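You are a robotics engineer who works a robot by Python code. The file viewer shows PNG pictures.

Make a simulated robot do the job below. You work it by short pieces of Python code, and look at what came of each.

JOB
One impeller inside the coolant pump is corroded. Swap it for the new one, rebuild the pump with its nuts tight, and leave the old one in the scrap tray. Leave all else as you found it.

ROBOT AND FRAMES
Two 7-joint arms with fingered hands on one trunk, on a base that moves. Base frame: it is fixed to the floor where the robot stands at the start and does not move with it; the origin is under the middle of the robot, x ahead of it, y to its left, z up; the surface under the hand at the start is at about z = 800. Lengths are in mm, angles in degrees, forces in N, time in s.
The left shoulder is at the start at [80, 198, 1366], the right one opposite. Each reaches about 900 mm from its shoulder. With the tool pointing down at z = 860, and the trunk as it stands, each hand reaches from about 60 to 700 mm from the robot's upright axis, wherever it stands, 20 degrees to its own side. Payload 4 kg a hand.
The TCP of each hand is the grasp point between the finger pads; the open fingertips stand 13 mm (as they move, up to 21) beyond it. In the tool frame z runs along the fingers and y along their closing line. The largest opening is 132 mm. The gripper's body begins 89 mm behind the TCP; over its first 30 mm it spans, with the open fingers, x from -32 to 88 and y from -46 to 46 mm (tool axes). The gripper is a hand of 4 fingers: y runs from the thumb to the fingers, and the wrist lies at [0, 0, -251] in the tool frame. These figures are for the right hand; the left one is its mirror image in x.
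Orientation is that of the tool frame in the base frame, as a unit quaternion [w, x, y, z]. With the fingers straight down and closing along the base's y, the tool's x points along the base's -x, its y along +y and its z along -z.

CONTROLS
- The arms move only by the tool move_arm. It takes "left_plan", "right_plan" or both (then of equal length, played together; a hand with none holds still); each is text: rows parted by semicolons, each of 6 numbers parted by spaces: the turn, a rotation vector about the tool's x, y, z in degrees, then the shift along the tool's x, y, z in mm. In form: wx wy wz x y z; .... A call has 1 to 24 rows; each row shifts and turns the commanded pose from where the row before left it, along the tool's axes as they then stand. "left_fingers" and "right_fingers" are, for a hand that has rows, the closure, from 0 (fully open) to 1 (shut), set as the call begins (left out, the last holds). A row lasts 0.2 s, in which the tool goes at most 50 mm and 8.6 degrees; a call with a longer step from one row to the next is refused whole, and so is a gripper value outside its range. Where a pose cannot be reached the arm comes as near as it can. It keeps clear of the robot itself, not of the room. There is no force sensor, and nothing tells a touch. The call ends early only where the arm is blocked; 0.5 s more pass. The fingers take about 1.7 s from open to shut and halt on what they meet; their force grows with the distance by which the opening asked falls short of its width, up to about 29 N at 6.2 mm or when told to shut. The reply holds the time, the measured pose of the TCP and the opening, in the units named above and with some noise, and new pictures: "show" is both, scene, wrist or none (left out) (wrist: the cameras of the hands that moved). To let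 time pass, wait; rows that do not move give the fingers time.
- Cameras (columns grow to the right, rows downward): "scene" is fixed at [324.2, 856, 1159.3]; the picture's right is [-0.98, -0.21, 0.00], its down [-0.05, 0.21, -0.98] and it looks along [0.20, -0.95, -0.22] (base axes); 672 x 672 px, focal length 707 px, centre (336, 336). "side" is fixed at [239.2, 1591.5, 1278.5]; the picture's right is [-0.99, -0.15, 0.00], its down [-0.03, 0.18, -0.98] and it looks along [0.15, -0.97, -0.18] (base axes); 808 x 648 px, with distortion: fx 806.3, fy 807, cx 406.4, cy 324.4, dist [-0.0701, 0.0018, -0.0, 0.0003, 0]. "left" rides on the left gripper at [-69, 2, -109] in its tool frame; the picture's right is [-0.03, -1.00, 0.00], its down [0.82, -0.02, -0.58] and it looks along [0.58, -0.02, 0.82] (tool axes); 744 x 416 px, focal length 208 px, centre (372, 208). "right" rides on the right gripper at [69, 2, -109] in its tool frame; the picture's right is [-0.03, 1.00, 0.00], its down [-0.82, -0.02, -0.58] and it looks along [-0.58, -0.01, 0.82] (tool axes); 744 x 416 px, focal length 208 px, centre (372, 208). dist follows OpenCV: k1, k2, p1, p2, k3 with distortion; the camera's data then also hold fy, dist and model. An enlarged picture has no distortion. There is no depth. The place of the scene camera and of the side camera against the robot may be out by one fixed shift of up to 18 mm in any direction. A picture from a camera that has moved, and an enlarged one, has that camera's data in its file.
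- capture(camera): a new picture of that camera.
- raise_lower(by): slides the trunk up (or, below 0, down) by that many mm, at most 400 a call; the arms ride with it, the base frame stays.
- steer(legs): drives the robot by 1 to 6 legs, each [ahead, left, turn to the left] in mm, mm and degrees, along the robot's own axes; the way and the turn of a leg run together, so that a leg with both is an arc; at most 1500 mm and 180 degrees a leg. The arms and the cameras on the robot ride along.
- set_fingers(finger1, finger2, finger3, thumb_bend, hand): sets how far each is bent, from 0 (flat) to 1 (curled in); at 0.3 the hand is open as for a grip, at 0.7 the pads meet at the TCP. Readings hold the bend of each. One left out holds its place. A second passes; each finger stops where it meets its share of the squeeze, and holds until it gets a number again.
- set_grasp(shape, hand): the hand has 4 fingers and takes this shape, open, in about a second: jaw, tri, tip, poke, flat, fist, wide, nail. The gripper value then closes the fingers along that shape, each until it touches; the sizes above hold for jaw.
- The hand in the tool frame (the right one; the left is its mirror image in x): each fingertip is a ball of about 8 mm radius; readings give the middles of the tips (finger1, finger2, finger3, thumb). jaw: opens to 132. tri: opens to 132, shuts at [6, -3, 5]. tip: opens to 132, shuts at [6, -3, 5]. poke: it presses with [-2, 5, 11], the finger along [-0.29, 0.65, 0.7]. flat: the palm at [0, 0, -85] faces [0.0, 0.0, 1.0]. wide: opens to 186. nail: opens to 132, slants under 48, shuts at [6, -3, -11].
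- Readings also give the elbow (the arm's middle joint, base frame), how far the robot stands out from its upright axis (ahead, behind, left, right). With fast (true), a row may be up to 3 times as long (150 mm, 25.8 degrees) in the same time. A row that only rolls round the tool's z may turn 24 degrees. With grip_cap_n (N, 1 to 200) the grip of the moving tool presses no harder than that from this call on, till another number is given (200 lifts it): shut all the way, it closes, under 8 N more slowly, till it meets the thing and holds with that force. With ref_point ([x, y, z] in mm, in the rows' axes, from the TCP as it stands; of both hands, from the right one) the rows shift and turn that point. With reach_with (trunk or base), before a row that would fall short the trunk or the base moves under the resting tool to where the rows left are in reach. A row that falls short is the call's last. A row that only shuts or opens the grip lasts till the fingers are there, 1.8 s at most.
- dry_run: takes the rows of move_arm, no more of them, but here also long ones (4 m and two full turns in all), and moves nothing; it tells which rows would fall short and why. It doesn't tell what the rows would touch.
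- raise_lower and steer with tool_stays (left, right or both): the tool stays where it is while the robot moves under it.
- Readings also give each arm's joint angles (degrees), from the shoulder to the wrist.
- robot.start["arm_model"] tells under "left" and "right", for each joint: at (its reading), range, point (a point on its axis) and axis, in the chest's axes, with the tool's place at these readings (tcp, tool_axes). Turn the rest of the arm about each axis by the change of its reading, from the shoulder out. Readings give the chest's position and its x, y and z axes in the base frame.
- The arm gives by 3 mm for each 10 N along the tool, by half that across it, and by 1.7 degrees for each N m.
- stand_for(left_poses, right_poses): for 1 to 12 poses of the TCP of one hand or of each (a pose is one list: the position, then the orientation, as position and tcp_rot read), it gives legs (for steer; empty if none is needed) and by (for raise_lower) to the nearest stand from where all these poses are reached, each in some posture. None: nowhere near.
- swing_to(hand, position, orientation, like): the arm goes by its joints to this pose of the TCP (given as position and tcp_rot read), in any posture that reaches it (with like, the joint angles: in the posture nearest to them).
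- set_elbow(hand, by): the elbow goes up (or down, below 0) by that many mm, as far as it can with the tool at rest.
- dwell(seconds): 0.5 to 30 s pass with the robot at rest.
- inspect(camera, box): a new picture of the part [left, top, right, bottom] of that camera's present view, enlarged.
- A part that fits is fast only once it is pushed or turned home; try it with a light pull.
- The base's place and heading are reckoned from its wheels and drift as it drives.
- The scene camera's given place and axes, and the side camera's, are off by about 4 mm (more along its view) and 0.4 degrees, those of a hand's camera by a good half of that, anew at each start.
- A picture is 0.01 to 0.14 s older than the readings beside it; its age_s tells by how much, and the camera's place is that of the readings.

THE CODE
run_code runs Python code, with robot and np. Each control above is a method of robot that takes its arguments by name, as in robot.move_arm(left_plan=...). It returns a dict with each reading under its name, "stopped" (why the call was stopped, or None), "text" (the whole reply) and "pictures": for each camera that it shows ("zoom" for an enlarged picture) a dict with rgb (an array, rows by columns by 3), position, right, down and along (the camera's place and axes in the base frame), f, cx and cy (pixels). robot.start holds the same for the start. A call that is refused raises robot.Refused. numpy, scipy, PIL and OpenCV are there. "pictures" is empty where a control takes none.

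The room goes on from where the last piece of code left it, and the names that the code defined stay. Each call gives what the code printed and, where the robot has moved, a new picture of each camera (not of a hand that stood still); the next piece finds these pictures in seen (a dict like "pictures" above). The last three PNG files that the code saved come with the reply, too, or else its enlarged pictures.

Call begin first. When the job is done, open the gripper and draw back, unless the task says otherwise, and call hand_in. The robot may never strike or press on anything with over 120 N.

Request:
begin()

```text
The code runs in /workdir/runs/start0.
time: 0.0
left_position: [346.9, 173.7, 987.3]
left_tcp_rot: [0.0, 0.001, 1.0, 0.001]
left_opening: 131.7
left_shape: jaw
left_bend: [0.3, 0.3, 0.3, 0.3]
left_fingertips: [[-17.9, 74.7, 5.4], [17.6, 73.8, 4.7], [17.4, -73.6, 5.6], [-18.5, -73.9, 5.2]]
left_joint angles: [-4.9, -57.2, 87.0, 84.2, 117.0, 151.4, -148.0]
left_elbow: [53.1, 196.8, 1147.8]
right_position: [339.2, -188.1, 987.0]
right_tcp_rot: [0.0, 0.0, 1.0, 0.0]
right_opening: 131.8
right_shape: jaw
right_bend: [0.3, 0.3, 0.3, 0.3]
right_fingertips: [[17.4, 73.8, 5.5], [-17.4, 73.7, 5.4], [-17.2, -74.2, 5.1], [18.3, -74.4, 4.9]]
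right_joint angles: [-2.0, -56.1, 82.8, 89.1, 112.8, 156.2, 24.8]
right_elbow: [46.9, -199.3, 1136.9]
trunk travel left (down, up): [-775.0, 65.0]
robot x, y, heading: [-0.7, 1.8, -0.0]
stands out: [441.0, 275.0, 275.0, 275.0]
chest position: [1.9, -0.4, 1364.9]
chest axes: [[1.0, 0.0, -0.0007], [0.0, 1.0, 0.0], [0.0007, 0.0, 1.0]]
at 0 s; pictures: scene, right, left, side
```

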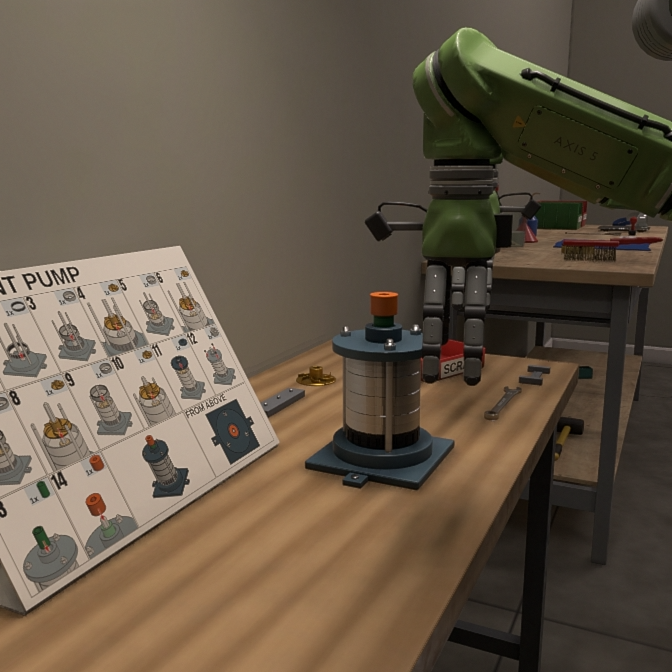

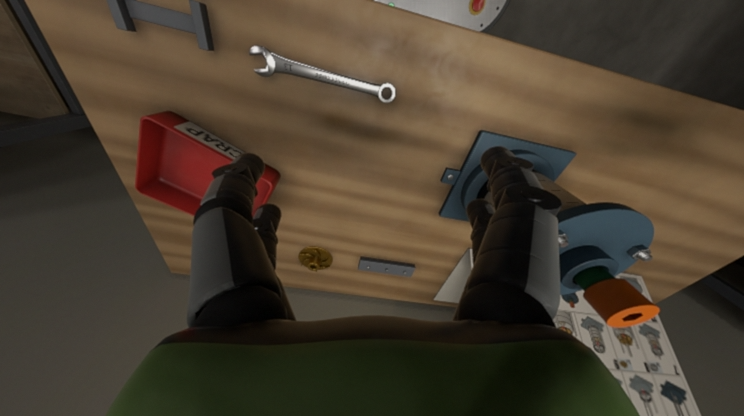

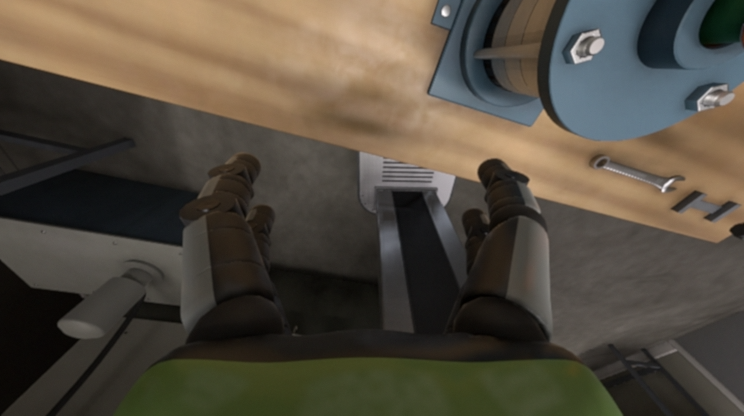

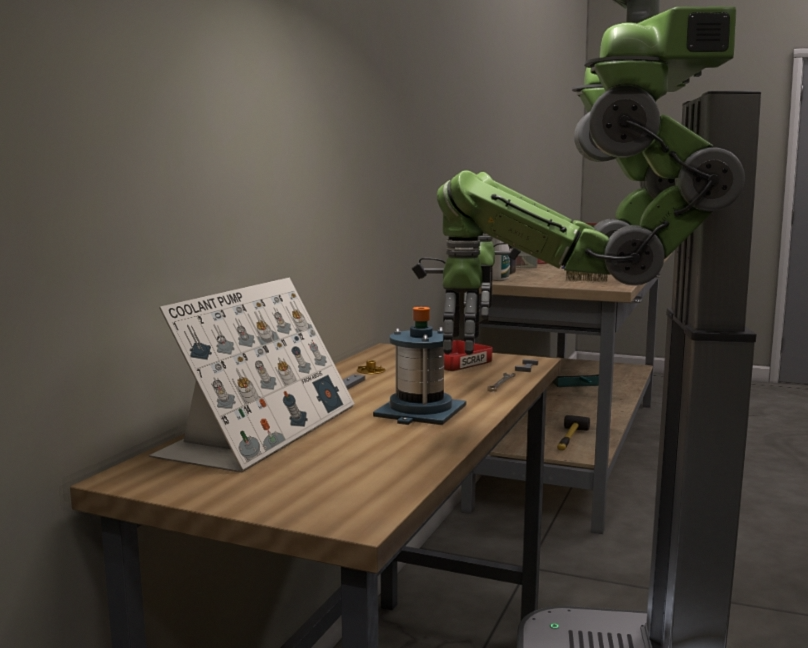

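```python
import time
from PIL import Image
print(robot.start.keys())
print(robot.start['arm_model'])
for k,v in robot.start['pictures'].items():
    print(k,{a:b for a,b in v.items() if a!='rgb'})
def zoom(cam,box,name=None):
    r=robot.inspect(camera=cam,box=box)
    p=r['pictures']['zoom']
    if name: Image.fromarray(p['rgb']).save(name+'.png')
    return p
z1=zoom('side',[150,270,370,480],'z1')
z2=zoom('scene',[0,240,290,620],'z2')
z3=zoom('scene',[280,280,480,500],'z3')
print({a:b for a,b in z3.items() if a!='rgb'}, z3['rgb'].shape)
```

```text
dict_keys(['stopped', 'text', 'time', 'left_position', 'left_tcp_rot', 'left_opening', 'left_shape', 'left_bend', 'left_fingertips', 'left_joint angles', 'left_elbow', 'right_position', 'right_tcp_rot', 'right_opening', 'right_shape', 'right_bend', 'right_fingertips', 'right_joint angles', 'right_elbow', 'trunk travel left (down, up)', 'robot x, y, heading', 'stands out', 'chest position', 'chest axes', 'pictures', 'arm_model'])
{'left': {'at': [-4.93, -57.16, 87.04, 84.24, 117.04, 151.39, -148.03], 'range': [[-107.0, 107.0], [-66.0, 124.0], [-26.0, 95.0], [2.0, 147.0], [-164.0, 164.0], [-164.0, 164.0], [-172.0, 172.0]], 'point': [[79.0, 197.6, 100.2], [79.1, 197.6, 0.2], [-61.4, 209.7, -91.0], [53.2, 199.8, -218.6], [156.6, 190.9, -211.5], [345.2, 174.6, -126.6], [345.3, 174.6, -196.6]], 'axis': [[-0.0007, 0.0, 1.0], [-0.086, -0.9963, 0.0], [-0.086, -0.9963, 0.0], [-0.086, -0.9963, 0.0], [-0.909, 0.0785, -0.4092], [-0.7353, 0.4586, 0.4991], [-0.0012, 0.0005, 1.0]], 'slides': [False, False, False, False, False, False, False], 'tcp': [345.5, 174.5, -377.9], 'tool_axes': [[-1.0, -0.0002, -0.0012], [-0.0002, 1.0, -0.0005], [0.0012, -0.0005, -1.0]]}, 'right': {'at': [-2.01, -56.06, 82.81, 89.11, 112.82, 156.24, 24.82], 'range':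 [[-107.0, 107.0], [-66.0, 124.0], [-26.0, 95.0], [2.0, 147.0], [-164.0, 164.0], [-164.0, 164.0], [-172.0, 172.0]], 'point': [[79.0, -197.5, 100.2], [79.1, -197.5, 0.2], [-60.1, -202.4, -93.7], [47.7, -198.6, -227.3], [151.2, -195.0, -217.1], [337.8, -188.4, -126.5], [337.8, -188.4, -196.5]], 'axis': [[0.0007, 0.0, -1.0], [0.0351, -0.9994, 0.0001], [0.0351, -0.9994, 0.0001], [0.0351, -0.9994, 0.0001], [0.899, 0.0316, 0.4368], [0.7863, 0.3636, -0.4995], [0.0008, 0.0001, -1.0]], 'slides': [False, False, False, False, False, False, False], 'tcp': [338.0, -188.4, -377.8], 'tool_axes': [[-1.0, -0.0001, -0.0008], [-0.0001, 1.0, 0.0001], [0.0008, 0.0001, -1.0]]}}
scene {'position': array([ 324.2,  856. , 1159.3]), 'right': array([-0.9785, -0.2064,  0.    ]), 'down': array([-0.0451,  0.2139, -0.9758]), 'along': array([ 0.2015, -0.9548, -0.2186]), 'f': 707.1, 'cx': 336.0, 'cy': 336.0, 'age_s': 0.055}
right {'position': array([ 270.1, -186.9, 1095.9]), 'right': array([2.620e-02, 9.997e-01, 1.000e-04]), 'down': array([ 0.8159, -0.0213,  0.5779]), 'along': array([ 0.5777, -0.0151, -0.8161]), 'f': 208.2, 'cx': 372.0, 'cy': 208.0, 'age_s': 0.033}
left {'position': array([ 416.2,  176.2, 1097.2]), 'right': array([ 0.0254, -0.9997,  0.001 ]), 'down': array([-0.8162, -0.0202,  0.5774]), 'along': array([-0.5772, -0.0155, -0.8165]), 'f': 208.2, 'cx': 372.0, 'cy': 208.0, 'age_s': 0.022}
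side {'position': array([ 239.2, 1591.5, 1278.5]), 'right': array([-0.9887, -0.1496,  0.    ]), 'down': array([-0.027 ,  0.1786, -0.9835]), 'along': array([ 0.1471, -0.9725, -0.1807]), 'f': 806.3, 'cx': 406.4, 'cy': 324.4, 'fy': 807.0, 'dist': array([-0.0701,  0.0018, -0.    ,  0.0003,  0.    ]), 'model': 'radial', 'age_s': 0.104}
{'position': array([ 324.2,  856. , 1159.3]), 'right': array([-0.9785, -0.2064,  0.    ]), 'down': array([-0.0451,  0.2139, -0.9758]), 'along': array([ 0.2015, -0.9548, -0.2186]), 'f': 2159.8, 'cx': 201.6, 'cy': 171.1, 'age_s': 0.055} (672, 672, 3)
at 0 s; pictures: z1.png, z2.png, z3.png
```

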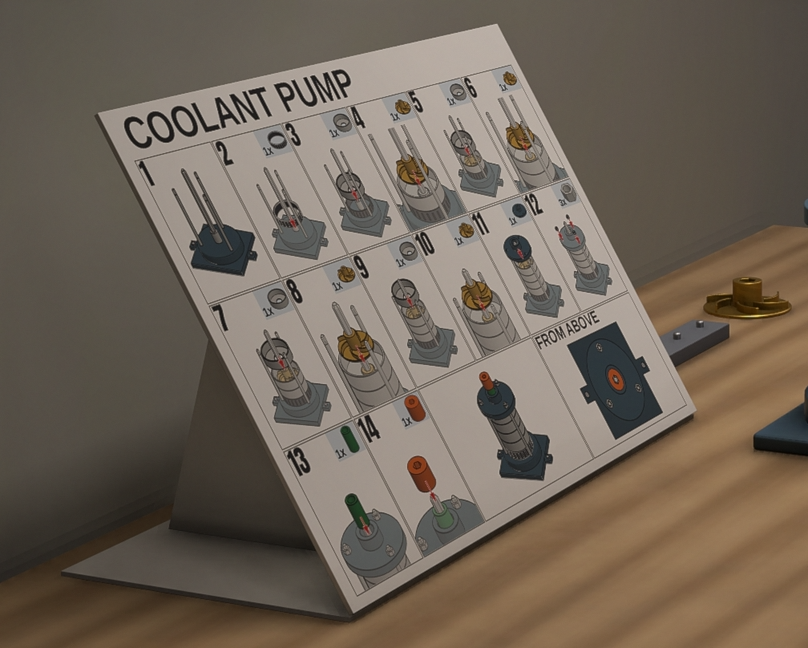

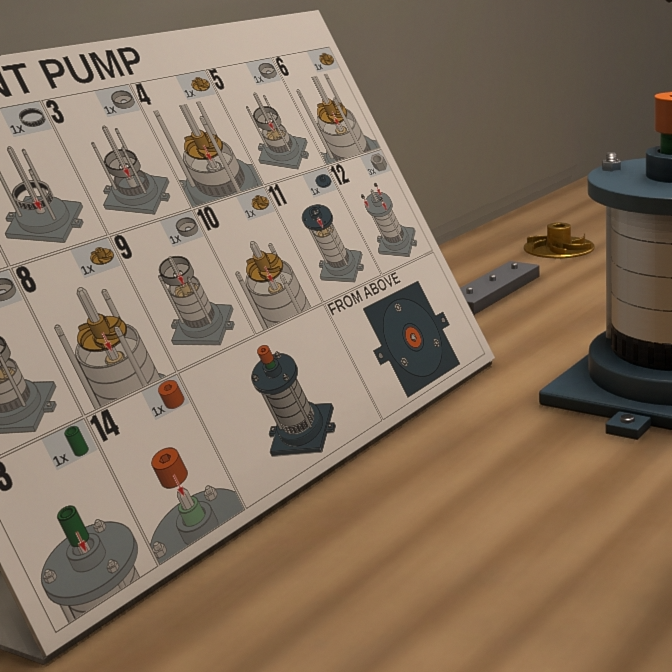

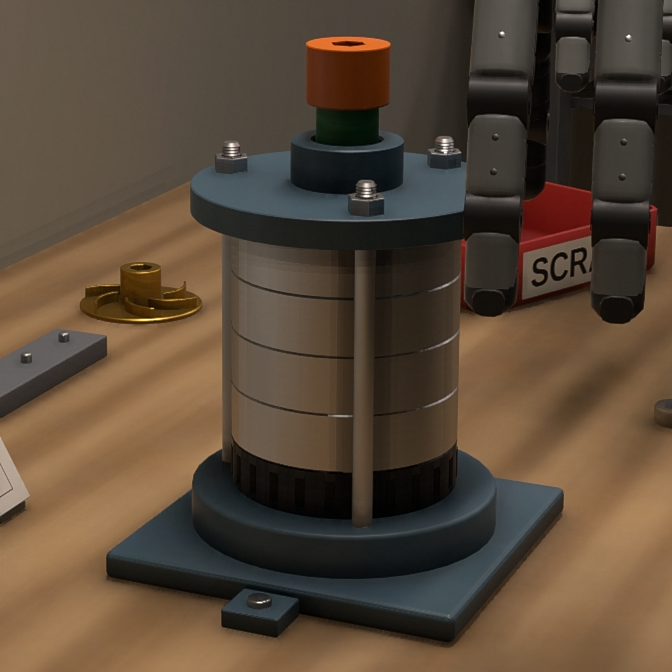

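```python
z1=zoom('scene',[0,260,130,390],'z1')
z2=zoom('scene',[110,255,250,395],'z2')
z3=zoom('scene',[0,460,150,610],'z3')
```

```text
at 0 s; pictures: z1.png, z2.png, z3.png
```

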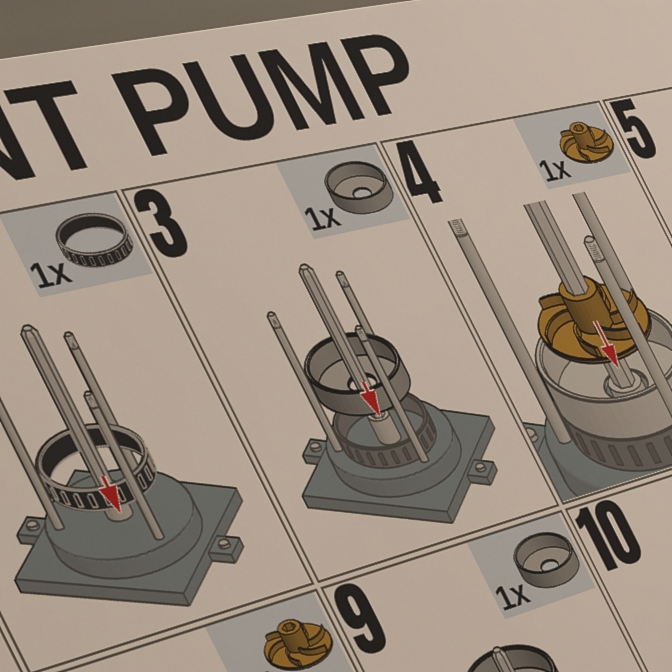

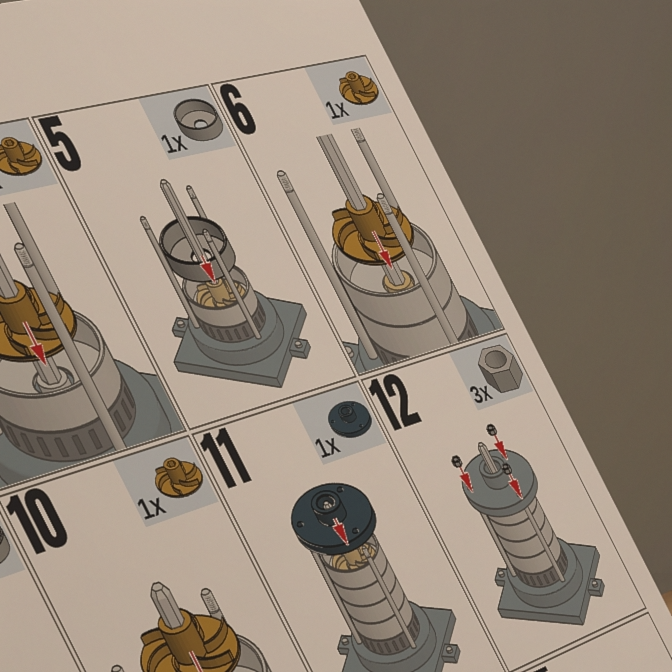

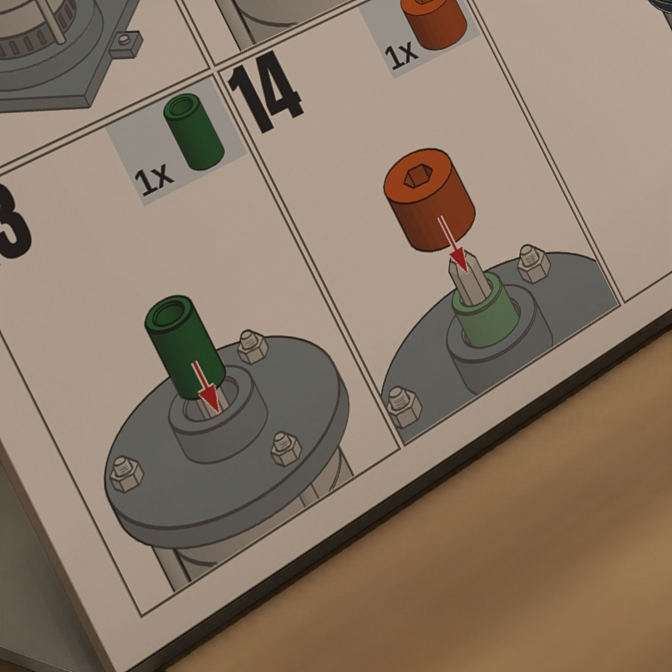

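```python
z1=zoom('right',[90,0,410,180],'z1')
z2=zoom('right',[280,215,440,305],'z2')
z3=zoom('left',[500,0,744,140],'z3')
```

```text
at 0 s; pictures: z1.png, z2.png, z3.png
```

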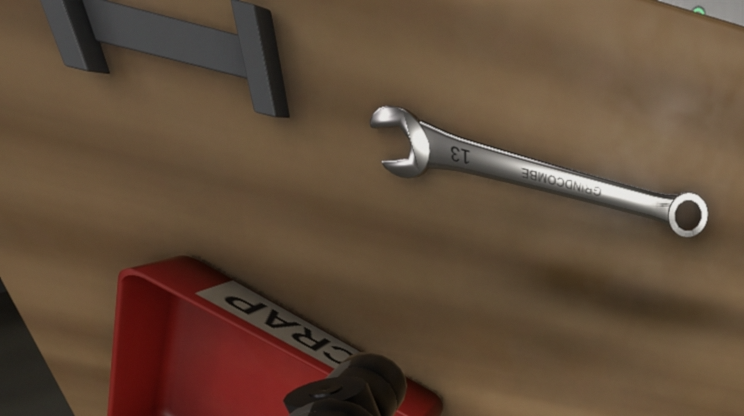

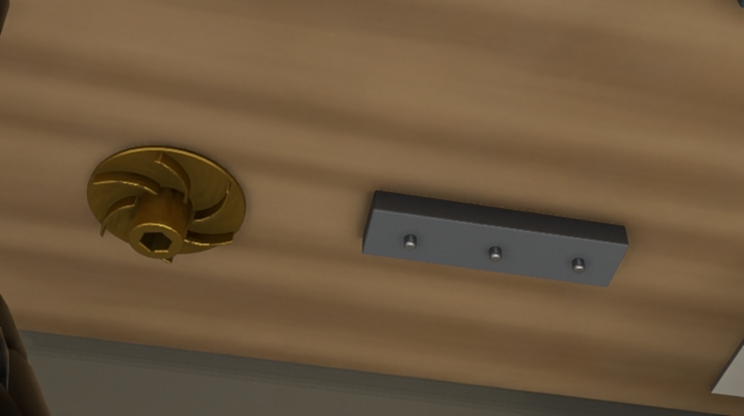

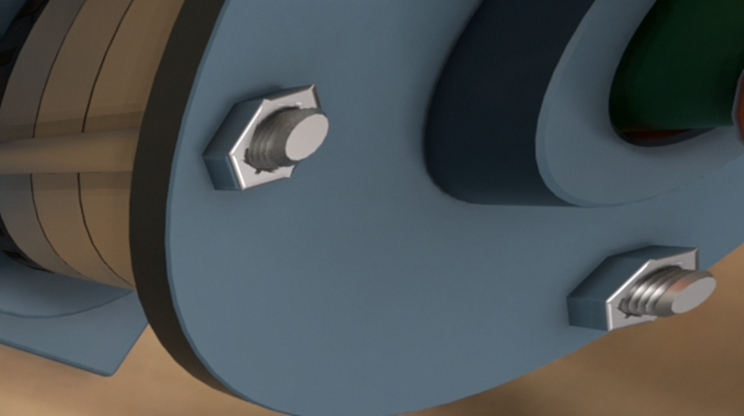

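```python
lib = r'''
import numpy as np, cv2, time
from PIL import Image, ImageDraw
from scipy.spatial.transform import Rotation as Rot
from scipy.optimize import least_squares
np.set_printoptions(precision=2, suppress=True, linewidth=150)
def ray(p,u,v):
    x=(u-p['cx'])/p['f']; y=(v-p['cy'])/p.get('fy',p['f'])
    if 'dist' in p and p.get('dist') is not None:
        k=p['dist']; x0,y0=x,y
        for i in range(20):
            r2=x*x+y*y; s=1+k[0]*r2+k[1]*r2*r2+k[4]*r2**3
            dx=2*k[2]*x*y+k[3]*(r2+2*x*x); dy=k[2]*(r2+2*y*y)+2*k[3]*x*y
            x=(x0-dx)/s; y=(y0-dy)/s
    d=np.array(p['along'])+x*np.array(p['right'])+y*np.array(p['down'])
    return np.array(p['position'],float), d/np.linalg.norm(d)
def onz(p,u,v,z):
    o,d=ray(p,u,v); return o+d*(z-o[2])/d[2]
def proj(p,X):
    X=np.asarray(X,float); d=X-np.array(p['position'])
    z=d@np.array(p['along']); x=d@np.array(p['right'])/z; y=d@np.array(p['down'])/z
    if 'dist' in p and p.get('dist') is not None:
        k=p['dist']; r2=x*x+y*y; s=1+k[0]*r2+k[1]*r2*r2+k[4]*r2**3
        x,y=x*s+2*k[2]*x*y+k[3]*(r2+2*x*x), y*s+k[2]*(r2+2*y*y)+2*k[3]*x*y
    return np.stack([p['cx']+p['f']*x,p['cy']+p.get('fy',p['f'])*y],-1)
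def tri(obs):
    A=np.zeros((3,3));b=np.zeros(3);rs=[]
    for p,u,v in obs:
        o,d=ray(p,u,v); M=np.eye(3)-np.outer(d,d); A+=M;b+=M@o; rs.append((o,M))
    X=np.linalg.solve(A,b)
    return X,[round(float(np.linalg.norm(M@(X-o))),2) for o,M in rs]
def q2R(q): return Rot.from_quat([q[1],q[2],q[3],q[0]]).as_matrix()
def R2q(R):
    q=Rot.from_matrix(R).as_quat(); return [float(q[3]),float(q[0]),float(q[1]),float(q[2])]
def Rz(a): return Rot.from_euler('z',a,degrees=True).as_matrix()
def Ry(a): return Rot.from_euler('y',a,degrees=True).as_matrix()
def Rx(a): return Rot.from_euler('x',a,degrees=True).as_matrix()
R0=np.array([[-1.,0,0],[0,1,0],[0,0,-1]])
def down(yaw=0): return Rz(yaw)@R0
def save(p,name):
    Image.fromarray(p['rgb'] if isinstance(p,dict) else p).save(name+'.png')
'''
open('lib.py','w').write(lib); exec(lib)
P=robot.start['pictures']
sc,sd,rc,lc=P['scene'],P['side'],P['right'],P['left']
print('coupling top',tri([(sc,384.5,294),(sd,422,308),(rc,633,317)]))
print('nutA top',tri([(sc,390.5,341),(lc,596,46)]))
print('nutB top',tri([(sc,416,327),(lc,725,99)]))
print('nutC top',tri([(sc,346,327),(rc,562,240)]))
print('imp top',tri([(sc,316,366.5),(sd,371,361),(rc,313.5,267)]))
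print('wrench ring',tri([(sc,490,415),(rc,387,93),(lc,600,162)]))
for n,(u,v) in dict(ring=(387,93),open=(260,59),imp=(316,257),p1=(368,267),p3=(404,272),tray1=(141,117),tray2=(136,188),tray3=(278,175),rest1=(112,5),rest2=(213,50),tb1=(170,272),tb2=(744,107),tb3=(490,33),tb4=(435,302),base1=(481,131),base2=(575,153),base3=(440,214)).items():
    print(n,onz(rc,u,v,800))
```

```text
coupling top (array([ 442.6 ,   12.77, 1017.58]), [3.73, 4.22, 6.34])
nutA top (array([424.92,  74.59, 977.55]), [0.67, 0.67])
nutB top (array([404.61,  -4.96, 978.25]), [0.22, 0.22])
nutC top (array([462.8 ,  18.05, 954.1 ]), [36.02, 36.02])
imp top (array([ 609.26, -313.77,  829.46]), [5.45, 6.46, 7.49])
wrench ring (array([ 303.98, -167.42,  811.11]), [5.15, 2.71, 5.43])
ring [ 303.7 -169.   800. ]
open [ 265.22 -316.27  800.  ]
imp [ 601.92 -312.64  800.  ]
p1 [ 636.79 -205.2   800.  ]
p3 [ 655.96 -125.72  800.  ]
tray1 [ 323.26 -495.58  800.  ]
tray2 [ 429.51 -575.98  800.  ]
tray3 [ 412.4  -337.85  800.  ]
rest1 [ 216.37 -453.43  800.  ]
rest2 [ 255.6  -366.69  800.  ]
tb1 [ 642.24 -646.39  800.  ]
tb2 [331.83 293.94 800.  ]
tb3 [248.91 -57.47 800.  ]
tb4 [778.59 -38.84 800.  ]
base1 [353.33 -38.59 800.  ]
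base2 [388.53 107.96 800.  ]
base3 [495.8  -71.86 800.  ]
at 0 s; pictures: none, as the robot has not moved
```

```python
for i in range(6):
    r=robot.capture(camera='right')
    print({k:v for k,v in r.items() if k in('time','right_position','right_tcp_rot','right_joint angles','robot x, y, heading','chest position')}, r['pictures']['right']['position'], r['pictures']['right']['along'])
print(r['text'])
r=robot.dwell(seconds=0.5); print(r['text'])
r=robot.dry_run(right_plan='0 0 0 0 0 -100; 0 0 90 0 0 0'); print(r['text']); print(r.keys())
print([m for m in dir(robot) if not m.startswith('_')])
```

```text
{} [ 270.1 -186.9 1095.9] [ 0.58 -0.02 -0.82]
{} [ 270.1 -186.9 1095.9] [ 0.58 -0.02 -0.82]
{} [ 270.1 -186.9 1095.9] [ 0.58 -0.02 -0.82]
{} [ 270.1 -186.9 1095.9] [ 0.58 -0.02 -0.82]
{} [ 270.1 -186.9 1095.9] [ 0.58 -0.02 -0.82]
{} [ 270.1 -186.9 1095.9] [ 0.58 -0.02 -0.82]
taken
time: 0.5
left_position: [346.6, 173.5, 987.0]
left_tcp_rot: [0.0, 0.001, 1.0, 0.001]
left_opening: 131.7
left_shape: jaw
left_bend: [0.3, 0.3, 0.3, 0.3]
left_fingertips: [[-17.9, 74.7, 5.4], [17.6, 73.8, 4.7], [17.4, -73.6, 5.6], [-18.5, -73.9, 5.2]]
left_joint angles: [-5.0, -57.2, 87.0, 84.3, 117.0, 151.4, -148.0]
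left_elbow: [53.1, 196.8, 1147.8]
right_position: [339.1, -188.4, 986.8]
right_tcp_rot: [0.0, 0.0, 1.0, 0.0]
right_opening: 131.8
right_shape: jaw
right_bend: [0.3, 0.3, 0.3, 0.3]
right_fingertips: [[17.4, 73.8, 5.5], [-17.4, 73.7, 5.4], [-17.2, -74.2, 5.1], [18.3, -74.4, 4.9]]
right_joint angles: [-1.9, -56.1, 82.8, 89.1, 112.8, 156.2, 24.8]
right_elbow: [46.9, -199.3, 1136.9]
trunk travel left (down, up): [-775.0, 65.0]
robot x, y, heading: [-0.7, 1.8, -0.0]
stands out: [441.0, 275.0, 275.0, 275.0]
chest position: [1.9, -0.4, 1364.9]
chest axes: [[1.0, 0.0, -0.0007], [0.0, 1.0, 0.0], [0.0007, 0.0, 1.0]]
right hand would fall short: row 1, 2 (row 1: joint 3, 6 at its end (1 is at the shoulder); short by 60.0 mm and 0.0 degrees; no clear posture reaches the last pose from here; it does with the base -200.0 mm ahead and 0.0 to the left; it does with the tool turned by [0.0, -15.0, 0.0] degrees about the base axes; with reach_with the robot looks for a place from which the rows are in reach)
right fingertips at the last pose, as now bent (base frame): [[413.0, -170.0, 1082.0], [413.0, -206.0, 1082.0], [265.0, -206.0, 1082.0], [265.0, -170.0, 1082.0]]
dict_keys(['stopped', 'text', 'right hand would fall short', 'right fingertips at the last pose, as now bent (base frame)', 'pictures'])
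['Refused', 'start']
at 1 s; pictures: scene, side
```

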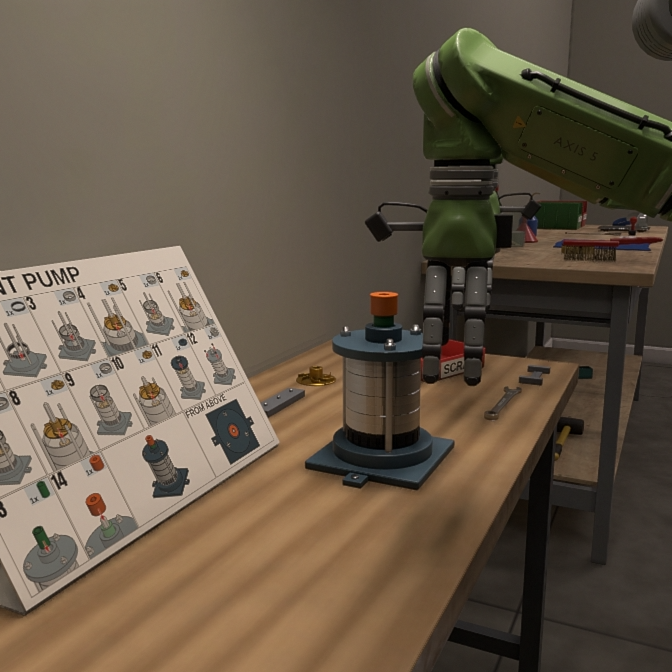

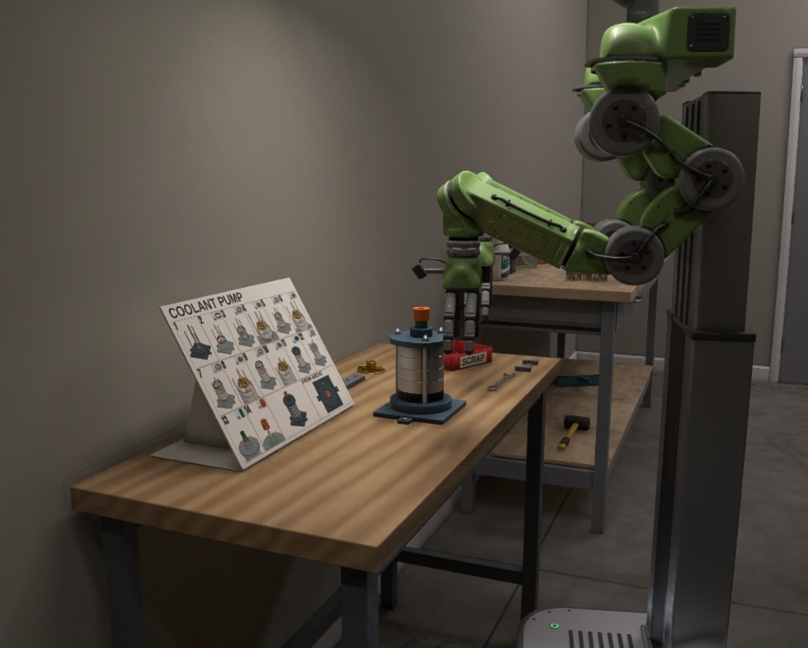

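```python
lib2 = r'''
AM=robot.start['arm_model']
def _rot(ax,a):
    a=np.radians(a); K=np.array([[0,-ax[2],ax[1]],[ax[2],0,-ax[0]],[-ax[1],ax[0],0]])
    return np.eye(3)+np.sin(a)*K+(1-np.cos(a))*K@K
_M={h:dict(at=np.array(AM[h]['at']),pt=np.array(AM[h]['point']),ax=np.array([np.array(a)/np.linalg.norm(a) for a in AM[h]['axis']]),
   tcp=np.array(AM[h]['tcp']),R=Rot.from_matrix(np.array(AM[h]['tool_axes']).T).as_matrix(),rng=np.array(AM[h]['range'])) for h in('left','right')}
def fk(h,q,chest=(1.9,-0.4,1364.9),full=False):
    m=_M[h]; R=np.eye(3); t=np.zeros(3); pts=[];axs=[]
    for i in range(7):
        pts.append(R@m['pt'][i]+t+chest); axs.append(R@m['ax'][i])
        Ri=_rot(m['ax'][i],q[i]-m['at'][i]); ti=m['pt'][i]-Ri@m['pt'][i]
        t=R@ti+t; R=R@Ri
    p=R@m['tcp']+t+chest; Rt=R@m['R']
    return (p,Rt,np.array(pts),np.array(axs)) if full else (p,Rt)
def ik(h,p,R,q0,chest=(1.9,-0.4,1364.9),margin=2,it=80):
    m=_M[h]; lo=m['rng'][:,0]+margin; hi=m['rng'][:,1]-margin
    q=np.clip(np.array(q0,float),lo,hi)
    for k in range(it):
        pp,RR,pts,axs=fk(h,q,chest,True)
        e=np.r_[np.array(p)-pp,200*Rot.from_matrix(R@RR.T).as_rotvec()]
        if np.linalg.norm(e)<0.05: break
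        J=np.vstack([np.cross(axs,pp-pts).T,200*axs.T])*np.pi/180
        free=np.ones(7,bool)
        for rep in range(4):
            Jf=J*free; dq=Jf.T@np.linalg.solve(Jf@Jf.T+0.02*np.eye(6),e)
            bad=((q>=hi-1e-6)&(dq>0))|((q<=lo+1e-6)&(dq<0))
            if not (bad&free).any(): break
            free&=~bad
        s=np.abs(dq).max()
        if s>15: dq*=15/s
        q=np.clip(q+dq,lo,hi)
    return q,float(np.linalg.norm(e))
'''
open('lib2.py','w').write(lib2); exec(lib2)
qR=r0q=robot.start['right_joint angles']; qL=robot.start['left_joint angles']
ch=(1.9,-0.4,1364.9+60)
for x,y in [(340,-190),(443,20),(443,-100),(550,-190),(550,20),(650,-190),(250,-190)]:
    q=np.array(qR); best=None
    for z in range(980,1300,10):
        q2,e=ik('right',[x,y,z],R0,q,ch)
        if e>0.5: break
        q=q2;best=z
    print(x,y,best,q)
for tilt in(15,30,45,60,90):
  for x,y in [(443,20)]:
    q=np.array(qR); best=None
    for z in range(980,1400,10):
        q2,e=ik('right',[x,y,z],Rz(30)@Ry(-tilt)@R0,q,ch)
        if e>0.5: break
        q=q2;best=z
    print(tilt,x,y,best,q)
```

```text
340 -190 1070 [ -1.75 -59.54  89.94  86.88 108.49 161.02  20.23]
443 20 1120 [-31.05 -12.55  90.7   39.39 107.6  162.    48.63]
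443 -100 1090 [-15.14 -27.75  90.62  54.66 107.59 162.    32.71]
550 -190 1180 [ -0.96   7.58  91.93  18.02 107.57 162.    18.54]
550 20 1240 [-24.92  32.22  80.83   4.49 107.6  162.    42.5 ]
650 -190 1290 [ -0.79  57.19  56.03   4.   108.66 160.82  19.46]
250 -190 1040 [ -2.68 -64.    62.79 118.61 108.08 161.46  20.75]
15 443 20 1180 [-31.23 -21.5   90.68  63.35 107.23 162.    18.61]
30 443 20 1260 [-31.48 -24.09  91.73  79.36 108.58 160.03  20.32]
45 443 20 1360 [-31.79 -18.12  93.    87.77 106.16 162.    18.2 ]
60 443 20 None [ -2.  -56.1  82.8  89.1 112.8 156.2  24.8]
90 443 20 None [ -2.  -56.1  82.8  89.1 112.8 156.2  24.8]
at 1 s; pictures: none, as the robot has not moved
```

```python
r=robot.dry_run(right_plan='0 0 90 50 0 0'); print(r['text'])
lib3 = r'''
ST={}; CMD={}
def upd(r):
    for k,v in r.items():
        if k not in('pictures','text'): ST[k]=v
    return r
def pose(h): return np.array(ST[h+'_position'],float), q2R(ST[h+'_tcp_rot'])
def avgpose(h,n=4):
    ps=[];qs=[]
    for i in range(n):
        upd(robot.dwell(seconds=0.5)); p,R=pose(h); ps.append(p); qs.append(R)
    return np.mean(ps,0), Rot.from_matrix(np.array(qs)).mean().as_matrix()
def sync(h,n=3): CMD[h]=avgpose(h,n)
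def interp(p0,Ra,p1,Rb,step,rstep):
    rv=Rot.from_matrix(Ra.T@Rb).as_rotvec(); d=np.array(p1,float)-p0
    n=max(1,int(np.ceil(np.linalg.norm(d)/step-1e-9)),int(np.ceil(np.degrees(np.linalg.norm(rv))/rstep-1e-9)))
    return [(p0+d*(i/n), Ra@Rot.from_rotvec(rv*i/n).as_matrix()) for i in range(1,n+1)]
def rows_of(p0,Ra,poses):
    rows=[]
    for p,R in poses:
        w=np.degrees(Rot.from_matrix(Ra.T@R).as_rotvec()); s=Ra.T@(p-p0)
        rows.append(' '.join('%.4f'%v for v in np.r_[w,s])); p0,Ra=p,R
    return rows
class Stop(Exception): pass
def play(h,poses,fingers=None,cap=None,strict=True,**kw):
    for i in range(0,len(poses),24):
        part=poses[i:i+24]
        a={h+'_plan':'; '.join(rows_of(*CMD[h],part))}
        if fingers is not None and i==0: a[h+'_fingers']=float(fingers)
        if cap is not None and i==0: a['grip_cap_n']=cap
        r=upd(robot.move_arm(**a,**kw))
        CMD[h]=(np.array(part[-1][0],float),part[-1][1])
        extra=[k for k in r if k not in KNOWN]
        if extra: print('EXTRA',{k:r[k] for k in extra})
        if r['stopped']:
            print('STOPPED',r['stopped']); sync(h)
            if strict: raise Stop(r['stopped'])
            return r
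    return r
KNOWN=set(robot.start.keys())
def go(h,p=None,R=None,step=35,rstep=7,**kw):
    p0,Ra=CMD[h]
    if p is None: p=p0
    if R is None: R=Ra
    return play(h,interp(p0,Ra,np.array(p,float),R,step,rstep),**kw)
def rel(h,d,**kw): return go(h,CMD[h][0]+np.array(d,float),**kw)
def err(h):
    p,R=pose(h); return np.round(p-CMD[h][0],2), np.round(np.degrees(Rot.from_matrix(R@CMD[h][1].T).as_rotvec()),2)
def stat(h):
    print(h,'pos',np.array(ST[h+'_position']),'err',*err(h),'open',ST[h+'_opening'],'q',ST[h+'_joint angles'],'chest',ST['chest position'][2],'t',ST['time'])
def dry(h,targets):
    poses=[(np.array(p,float),R) for p,R in targets]
    r=robot.dry_run(**{h+'_plan':'; '.join(rows_of(*CMD[h],poses))}); return r['text']
def fing(h,v,cap=None,n=1):
    a={h+'_plan':'; '.join(['0 0 0 0 0 0']*n),h+'_fingers':float(v)}
    if cap is not None: a['grip_cap_n']=cap
    r=upd(robot.move_arm(**a))
    extra=[k for k in r if k not in KNOWN]
    if extra: print('EXTRA',{k:r[k] for k in extra})
    if r['stopped']: print('STOPPED',r['stopped'])
    return ST[h+'_opening']
def cap_(cam): return robot.capture(camera=cam)['pictures'][cam]
def zoom(cam,box,name=None):
    p=robot.inspect(camera=cam,box=[int(round(b)) for b in box])['pictures']['zoom']
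    if name: save(p,name)
    return p
'''
open('lib3.py','w').write(lib3); exec(lib3)
r=upd(robot.raise_lower(by=60)); print(r['text'])
for i in range(6):
    upd(robot.dwell(seconds=0.5)); print(ST['right_position'],ST['right_tcp_rot'],ST['left_position'],ST['left_tcp_rot'],ST['chest position'])
```

```text
every row is in reach
right fingertips at the last pose, as now bent (base frame): [[363.0, -170.0, 982.0], [363.0, -206.0, 982.0], [215.0, -206.0, 982.0], [215.0, -170.0, 982.0]]
time: 1.8
left_position: [348.0, 173.8, 1047.2]
left_tcp_rot: [0.0, 0.001, 1.0, 0.001]
left_opening: 131.7
left_shape: jaw
left_bend: [0.3, 0.3, 0.3, 0.3]
left_fingertips: [[-17.9, 74.7, 5.4], [17.6, 73.8, 4.7], [17.4, -73.6, 5.6], [-18.5, -73.9, 5.2]]
left_joint angles: [-4.9, -58.1, 88.5, 83.5, 117.4, 150.9, -147.6]
left_elbow: [54.5, 200.7, 1207.1]
right_position: [339.7, -188.2, 1046.8]
right_tcp_rot: [-0.001, 0.0, 1.0, 0.0]
right_opening: 131.8
right_shape: jaw
right_bend: [0.3, 0.3, 0.3, 0.3]
right_fingertips: [[17.4, 73.8, 5.5], [-17.4, 73.7, 5.4], [-17.2, -74.2, 5.1], [18.3, -74.4, 4.9]]
right_joint angles: [-2.0, -56.7, 84.0, 88.5, 113.0, 156.0, 25.0]
right_elbow: [48.9, -198.3, 1196.9]
trunk travel left (down, up): [-835.0, 5.0]
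robot x, y, heading: [-0.7, 1.8, -0.0]
stands out: [442.0, 275.0, 275.0, 275.0]
chest position: [2.3, -0.7, 1423.9]
chest axes: [[1.0, 0.0, -0.0008], [0.0, 1.0, 0.0], [0.0008, 0.0, 1.0]]
[339.5, -188.1, 1047.0] [-0.001, 0.0, 1.0, 0.0] [347.9, 173.8, 1047.6] [0.0, 0.001, 1.0, 0.001] [2.1, -0.6, 1423.9]
[339.5, -188.1, 1047.0] [-0.001, 0.0, 1.0, 0.0] [347.9, 173.8, 1047.7] [0.0, 0.001, 1.0, 0.001] [2.1, -0.6, 1423.9]
[339.6, -188.1, 1047.1] [-0.001, 0.0, 1.0, 0.0] [347.9, 173.7, 1047.7] [0.0, 0.001, 1.0, 0.001] [2.1, -0.6, 1423.9]
[339.5, -188.1, 1047.1] [-0.001, 0.0, 1.0, 0.0] [347.9, 173.7, 1047.7] [0.0, 0.001, 1.0, 0.001] [2.1, -0.6, 1423.9]
[339.5, -188.1, 1047.1] [-0.001, 0.0, 1.0, 0.0] [347.9, 173.7, 1047.7] [0.0, 0.001, 1.0, 0.001] [2.1, -0.6, 1423.9]
[339.5, -188.1, 1047.1] [-0.001, 0.0, 1.0, 0.0] [347.9, 173.7, 1047.7] [0.0, 0.001, 1.0, 0.001] [2.1, -0.6, 1423.9]
at 5 s; pictures: scene, right, left, side
```

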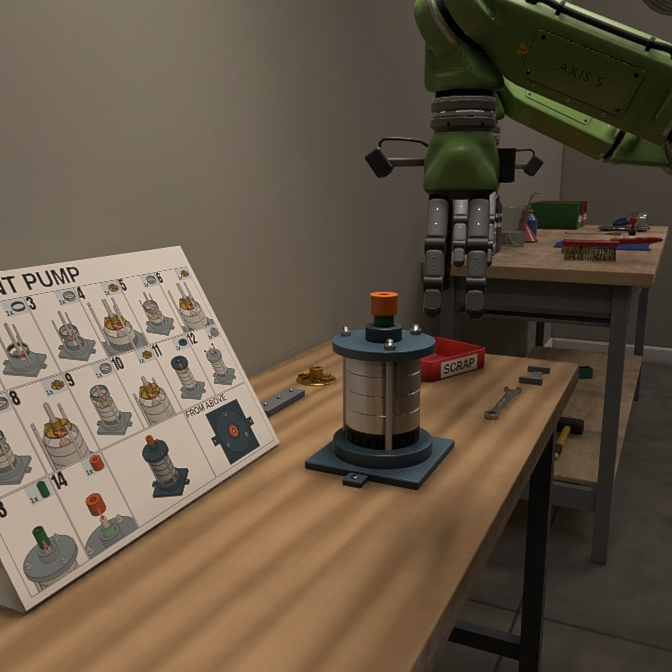

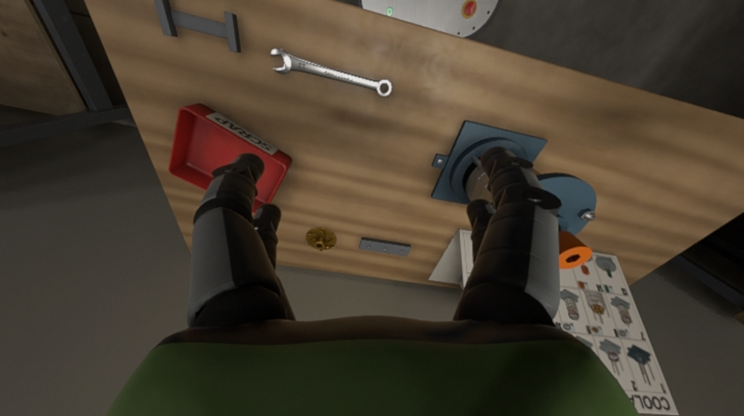

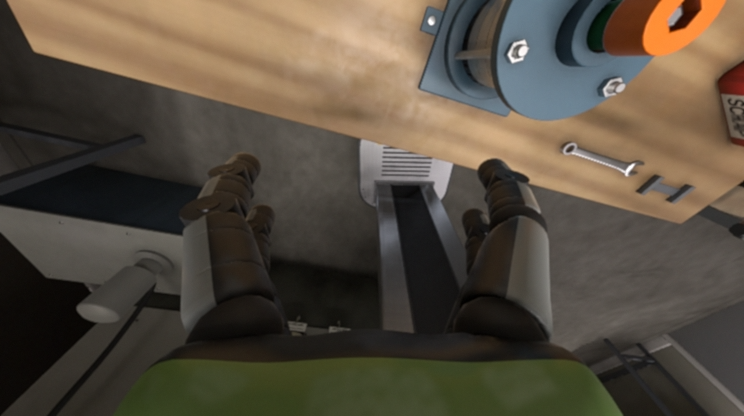

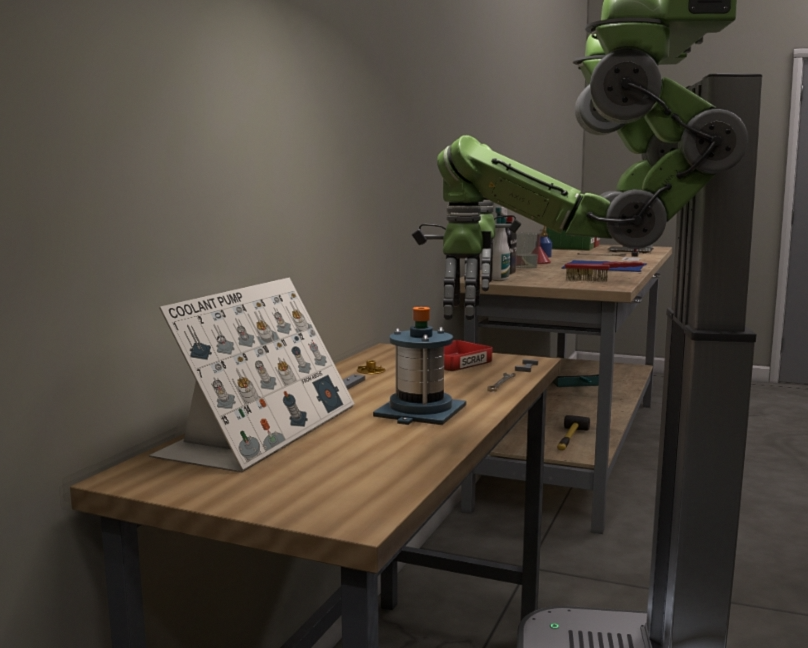

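```python
print(tri([(sc,181,246),(sd,290,278)]), tri([(sc,278,445),(sd,355,403)]), tri([(sc,24,611),(sd,243,468)]), onz(sd,243,468,800))
sync('left'); sync('right')
go('left',[320,330,1040],down(0)); stat('left')
print(dry('right',[([400,-100,1075],down(0)),([443,20,1085],down(0))]))
go('right',[400,-100,1075],down(0)); stat('right')
V=[]
def view(h):
    p=cap_(h); p['tcp']=pose(h); p['hand']=h; V.append(p); return p
view('right')
go('right',[443,20,1085],down(0)); stat('right')
view('right')
```

```text
(array([ 746.6 ,  -81.59, 1063.69]), [1.14, 1.14]) (array([587.04,  -2.59, 810.68]), [2.59, 2.59]) (array([689.6 , 394.75, 807.71]), [2.41, 2.41]) [700.37 370.45 800.  ]
EXTRA {'left hand out of reach, approached as far as the arm can': "row 2 (row 2: the arm would meet the robot's body; short by 15.0 mm and 0.0 degrees)", "left joints allow a turn about the tool's z of": [10.0, -340.0]}
left pos [ 336.3  223.9 1045.5] err [  16.3 -106.1    5.5] [-0.11  0.    0.  ] open 131.7 q [6.0, -60.8, 88.8, 85.5, 118.4, 150.0, -157.7] chest 1422.6 t 8.7
every row is in reach
right fingertips at the last pose, as now bent (base frame): [[424.0, 94.0, 1081.0], [460.0, 94.0, 1081.0], [460.0, -54.0, 1081.0], [424.0, -54.0, 1080.0]]
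EXTRA {"right joints allow a turn about the tool's z of": [140.0, -210.0]}
right pos [ 400.1  -99.  1075.3] err [0.1 1.  0.3] [-0.11  0.11  0.  ] open 131.8 q [-17.1, -39.2, 91.0, 66.3, 105.2, 164.5, 32.3] chest 1421.7 t 10.1
EXTRA {"right joints allow a turn about the tool's z of": [120.0, -230.0]}
right pos [ 444.1   20.6 1085.7] err [1.1 0.6 0.7] [0.   0.11 0.  ] open 131.8 q [-31.0, -12.3, 80.8, 48.0, 111.0, 158.3, 52.0] chest 1425.9 t 12.2
at 12 s; pictures: scene, right, left, side
```

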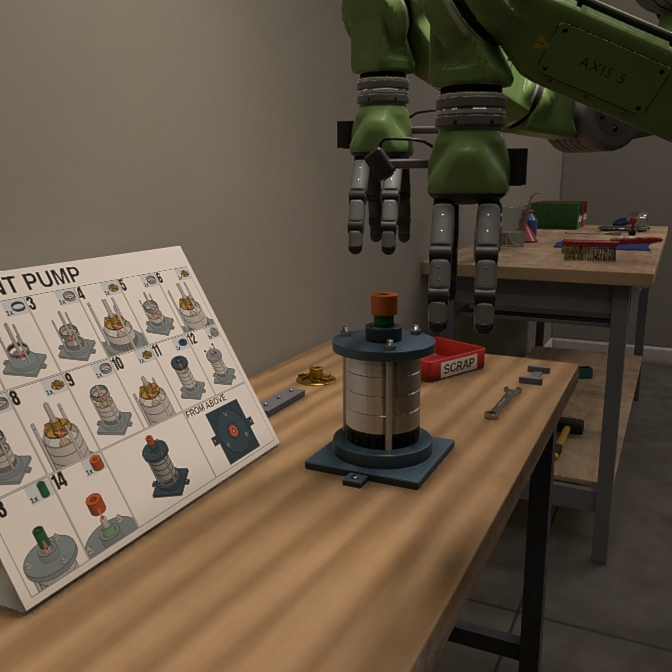

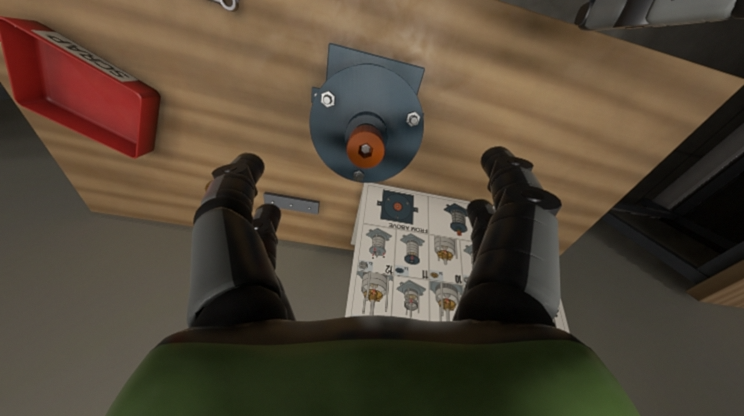

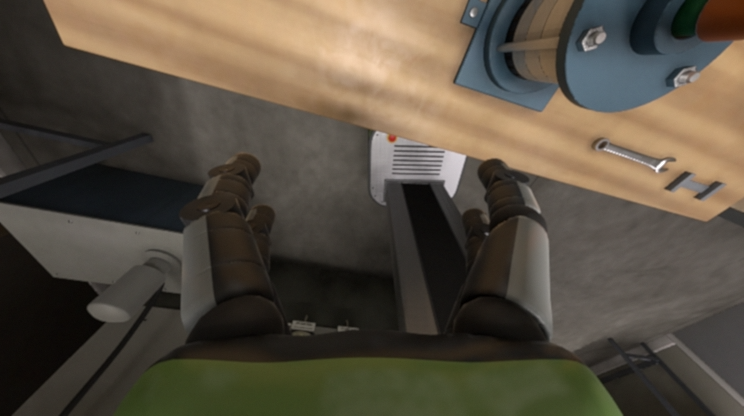

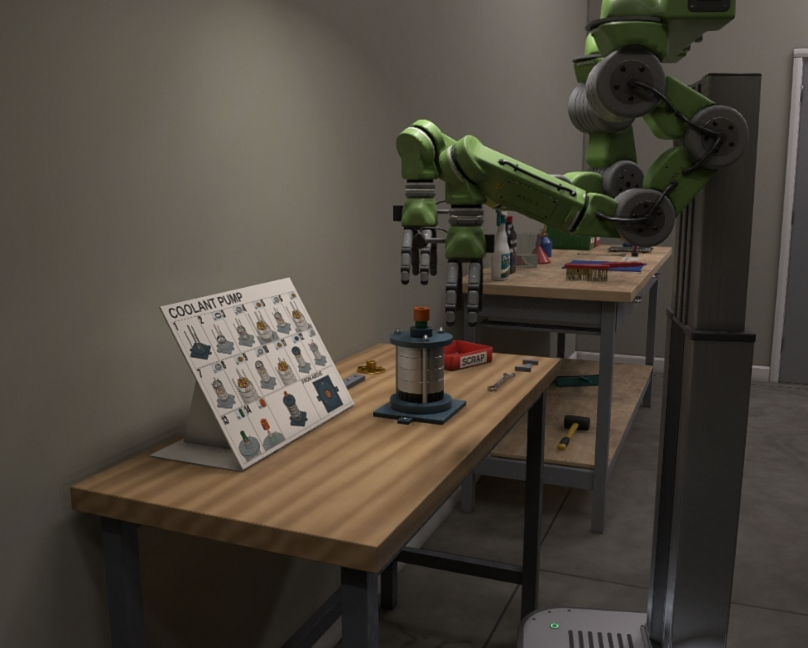

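```python
lib4 = r'''
def chk(r,h,strict=True):
    bad=r['stopped']
    for k in r:
        if k not in KNOWN and 'joints allow a turn' not in k:
            print('EXTRA',k,':',r[k])
            if 'out of reach' in k or 'short' in k: bad=bad or k
    return bad
def play(h,poses,fingers=None,cap=None,strict=True,**kw):
    for i in range(0,len(poses),24):
        part=poses[i:i+24]
        a={h+'_plan':'; '.join(rows_of(*CMD[h],part))}
        if fingers is not None and i==0: a[h+'_fingers']=float(fingers)
        if cap is not None and i==0: a['grip_cap_n']=cap
        r=upd(robot.move_arm(**a,**kw))
        CMD[h]=(np.array(part[-1][0],float),part[-1][1])
        bad=chk(r,h)
        if bad:
            print('STOPPED',bad); sync(h,1)
            if strict: raise Stop(bad)
            return r
    return r
def fing(h,v,cap=None,n=1):
    a={h+'_plan':'; '.join(['0 0 0 0 0 0']*n),h+'_fingers':float(v)}
    if cap is not None: a['grip_cap_n']=cap
    r=upd(robot.move_arm(**a)); bad=chk(r,h)
    if bad: print('STOPPED',bad)
    return ST[h+'_opening']
def swing(h,p,R,like=None):
    a=dict(hand=h,position=[float(v) for v in p],orientation=R2q(R))
    if like is not None: a['like']=[float(v) for v in like]
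    r=upd(robot.swing_to(**a)); chk(r,h); CMD[h]=(np.array(p,float),R); return r
def shape(h,s):
    r=upd(robot.set_grasp(shape=s,hand=h)); chk(r,h); return r
'''
open('lib4.py','w').write(lib4); exec(lib4)
sync('left',1)
print(dry('left',[([336,224,1045],down(60)),([336,224,1045],down(120)),([336,224,1045],down(180)),([330,400,1000],down(200)),([200,520,1000],down(220))]))
print(dry('left',[([400,260,1040],down(30)),([380,330,1020],down(90)),([330,400,1000],down(150)),([200,520,1000],down(220))]))
```

```text
left hand would fall short: row 4, 5 (row 4: the arm would meet the robot's body; short by 179.0 mm and 20.0 degrees; another posture of the arm reaches the last pose; with reach_with the robot looks for a place from which the rows are in reach)
left fingertips at the last pose, as now bent (base frame): [[232.0, 449.0, 994.0], [260.0, 473.0, 994.0], [164.0, 586.0, 994.0], [137.0, 563.0, 994.0]]
left hand would fall short: row 1, 2, 3, 4 (row 1: the arm would meet the robot's body; short by 71.0 mm and 31.0 degrees; another posture of the arm reaches the last pose; with reach_with the robot looks for a place from which the rows are in reach)
left fingertips at the last pose, as now bent (base frame): [[232.0, 449.0, 994.0], [260.0, 473.0, 994.0], [164.0, 586.0, 994.0], [137.0, 563.0, 994.0]]
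at 13 s; pictures: scene, side
```

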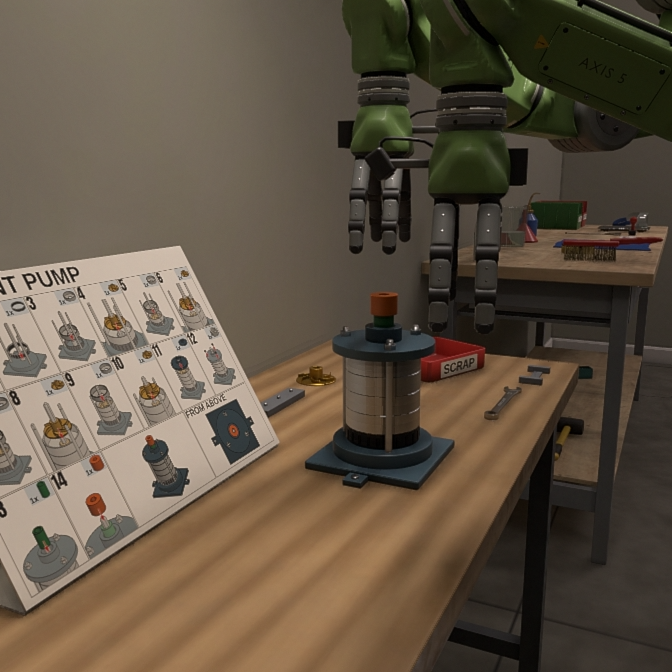

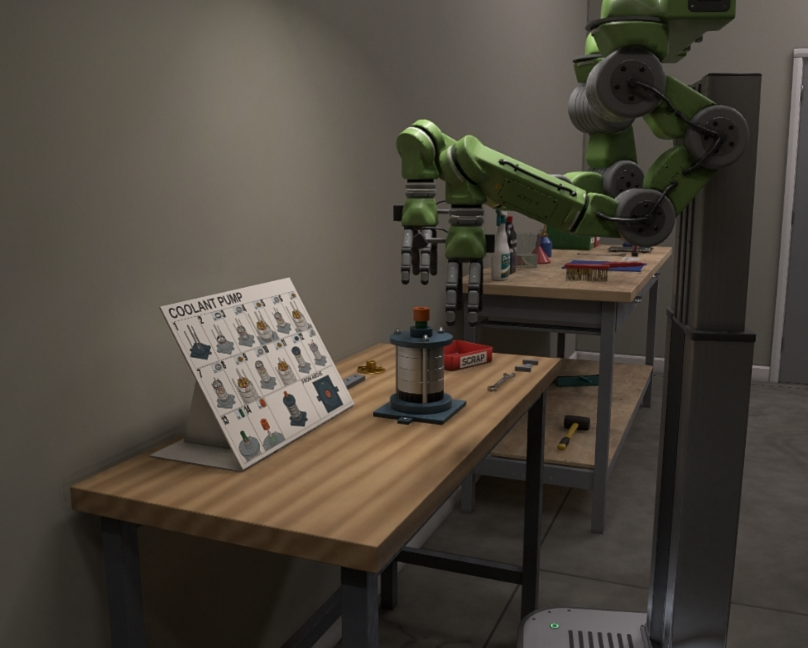

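```python
path=[([470,240,1040],down(0)),([470,400,1040],down(100)),([380,520,1030],down(200)),([150,620,1030],down(240))]
t=dry('left',path); print(t)
if t.startswith('every'):
    for p,R in path: go('left',p,R)
    stat('left')
```

```text
every row is in reach
left fingertips at the last pose, as now bent (base frame): [[203.0, 565.0, 1024.0], [221.0, 596.0, 1024.0], [93.0, 670.0, 1024.0], [75.0, 639.0, 1024.0]]
left pos [ 146.2  618.  1029. ] err [-3.8 -2.  -1. ] [ 0.17 -0.3   0.26] open 131.7 q [81.3, -8.5, 59.8, 62.7, 118.0, 150.4, 6.9] chest 1431.8 t 24.2
at 24 s; pictures: scene, left, side
```

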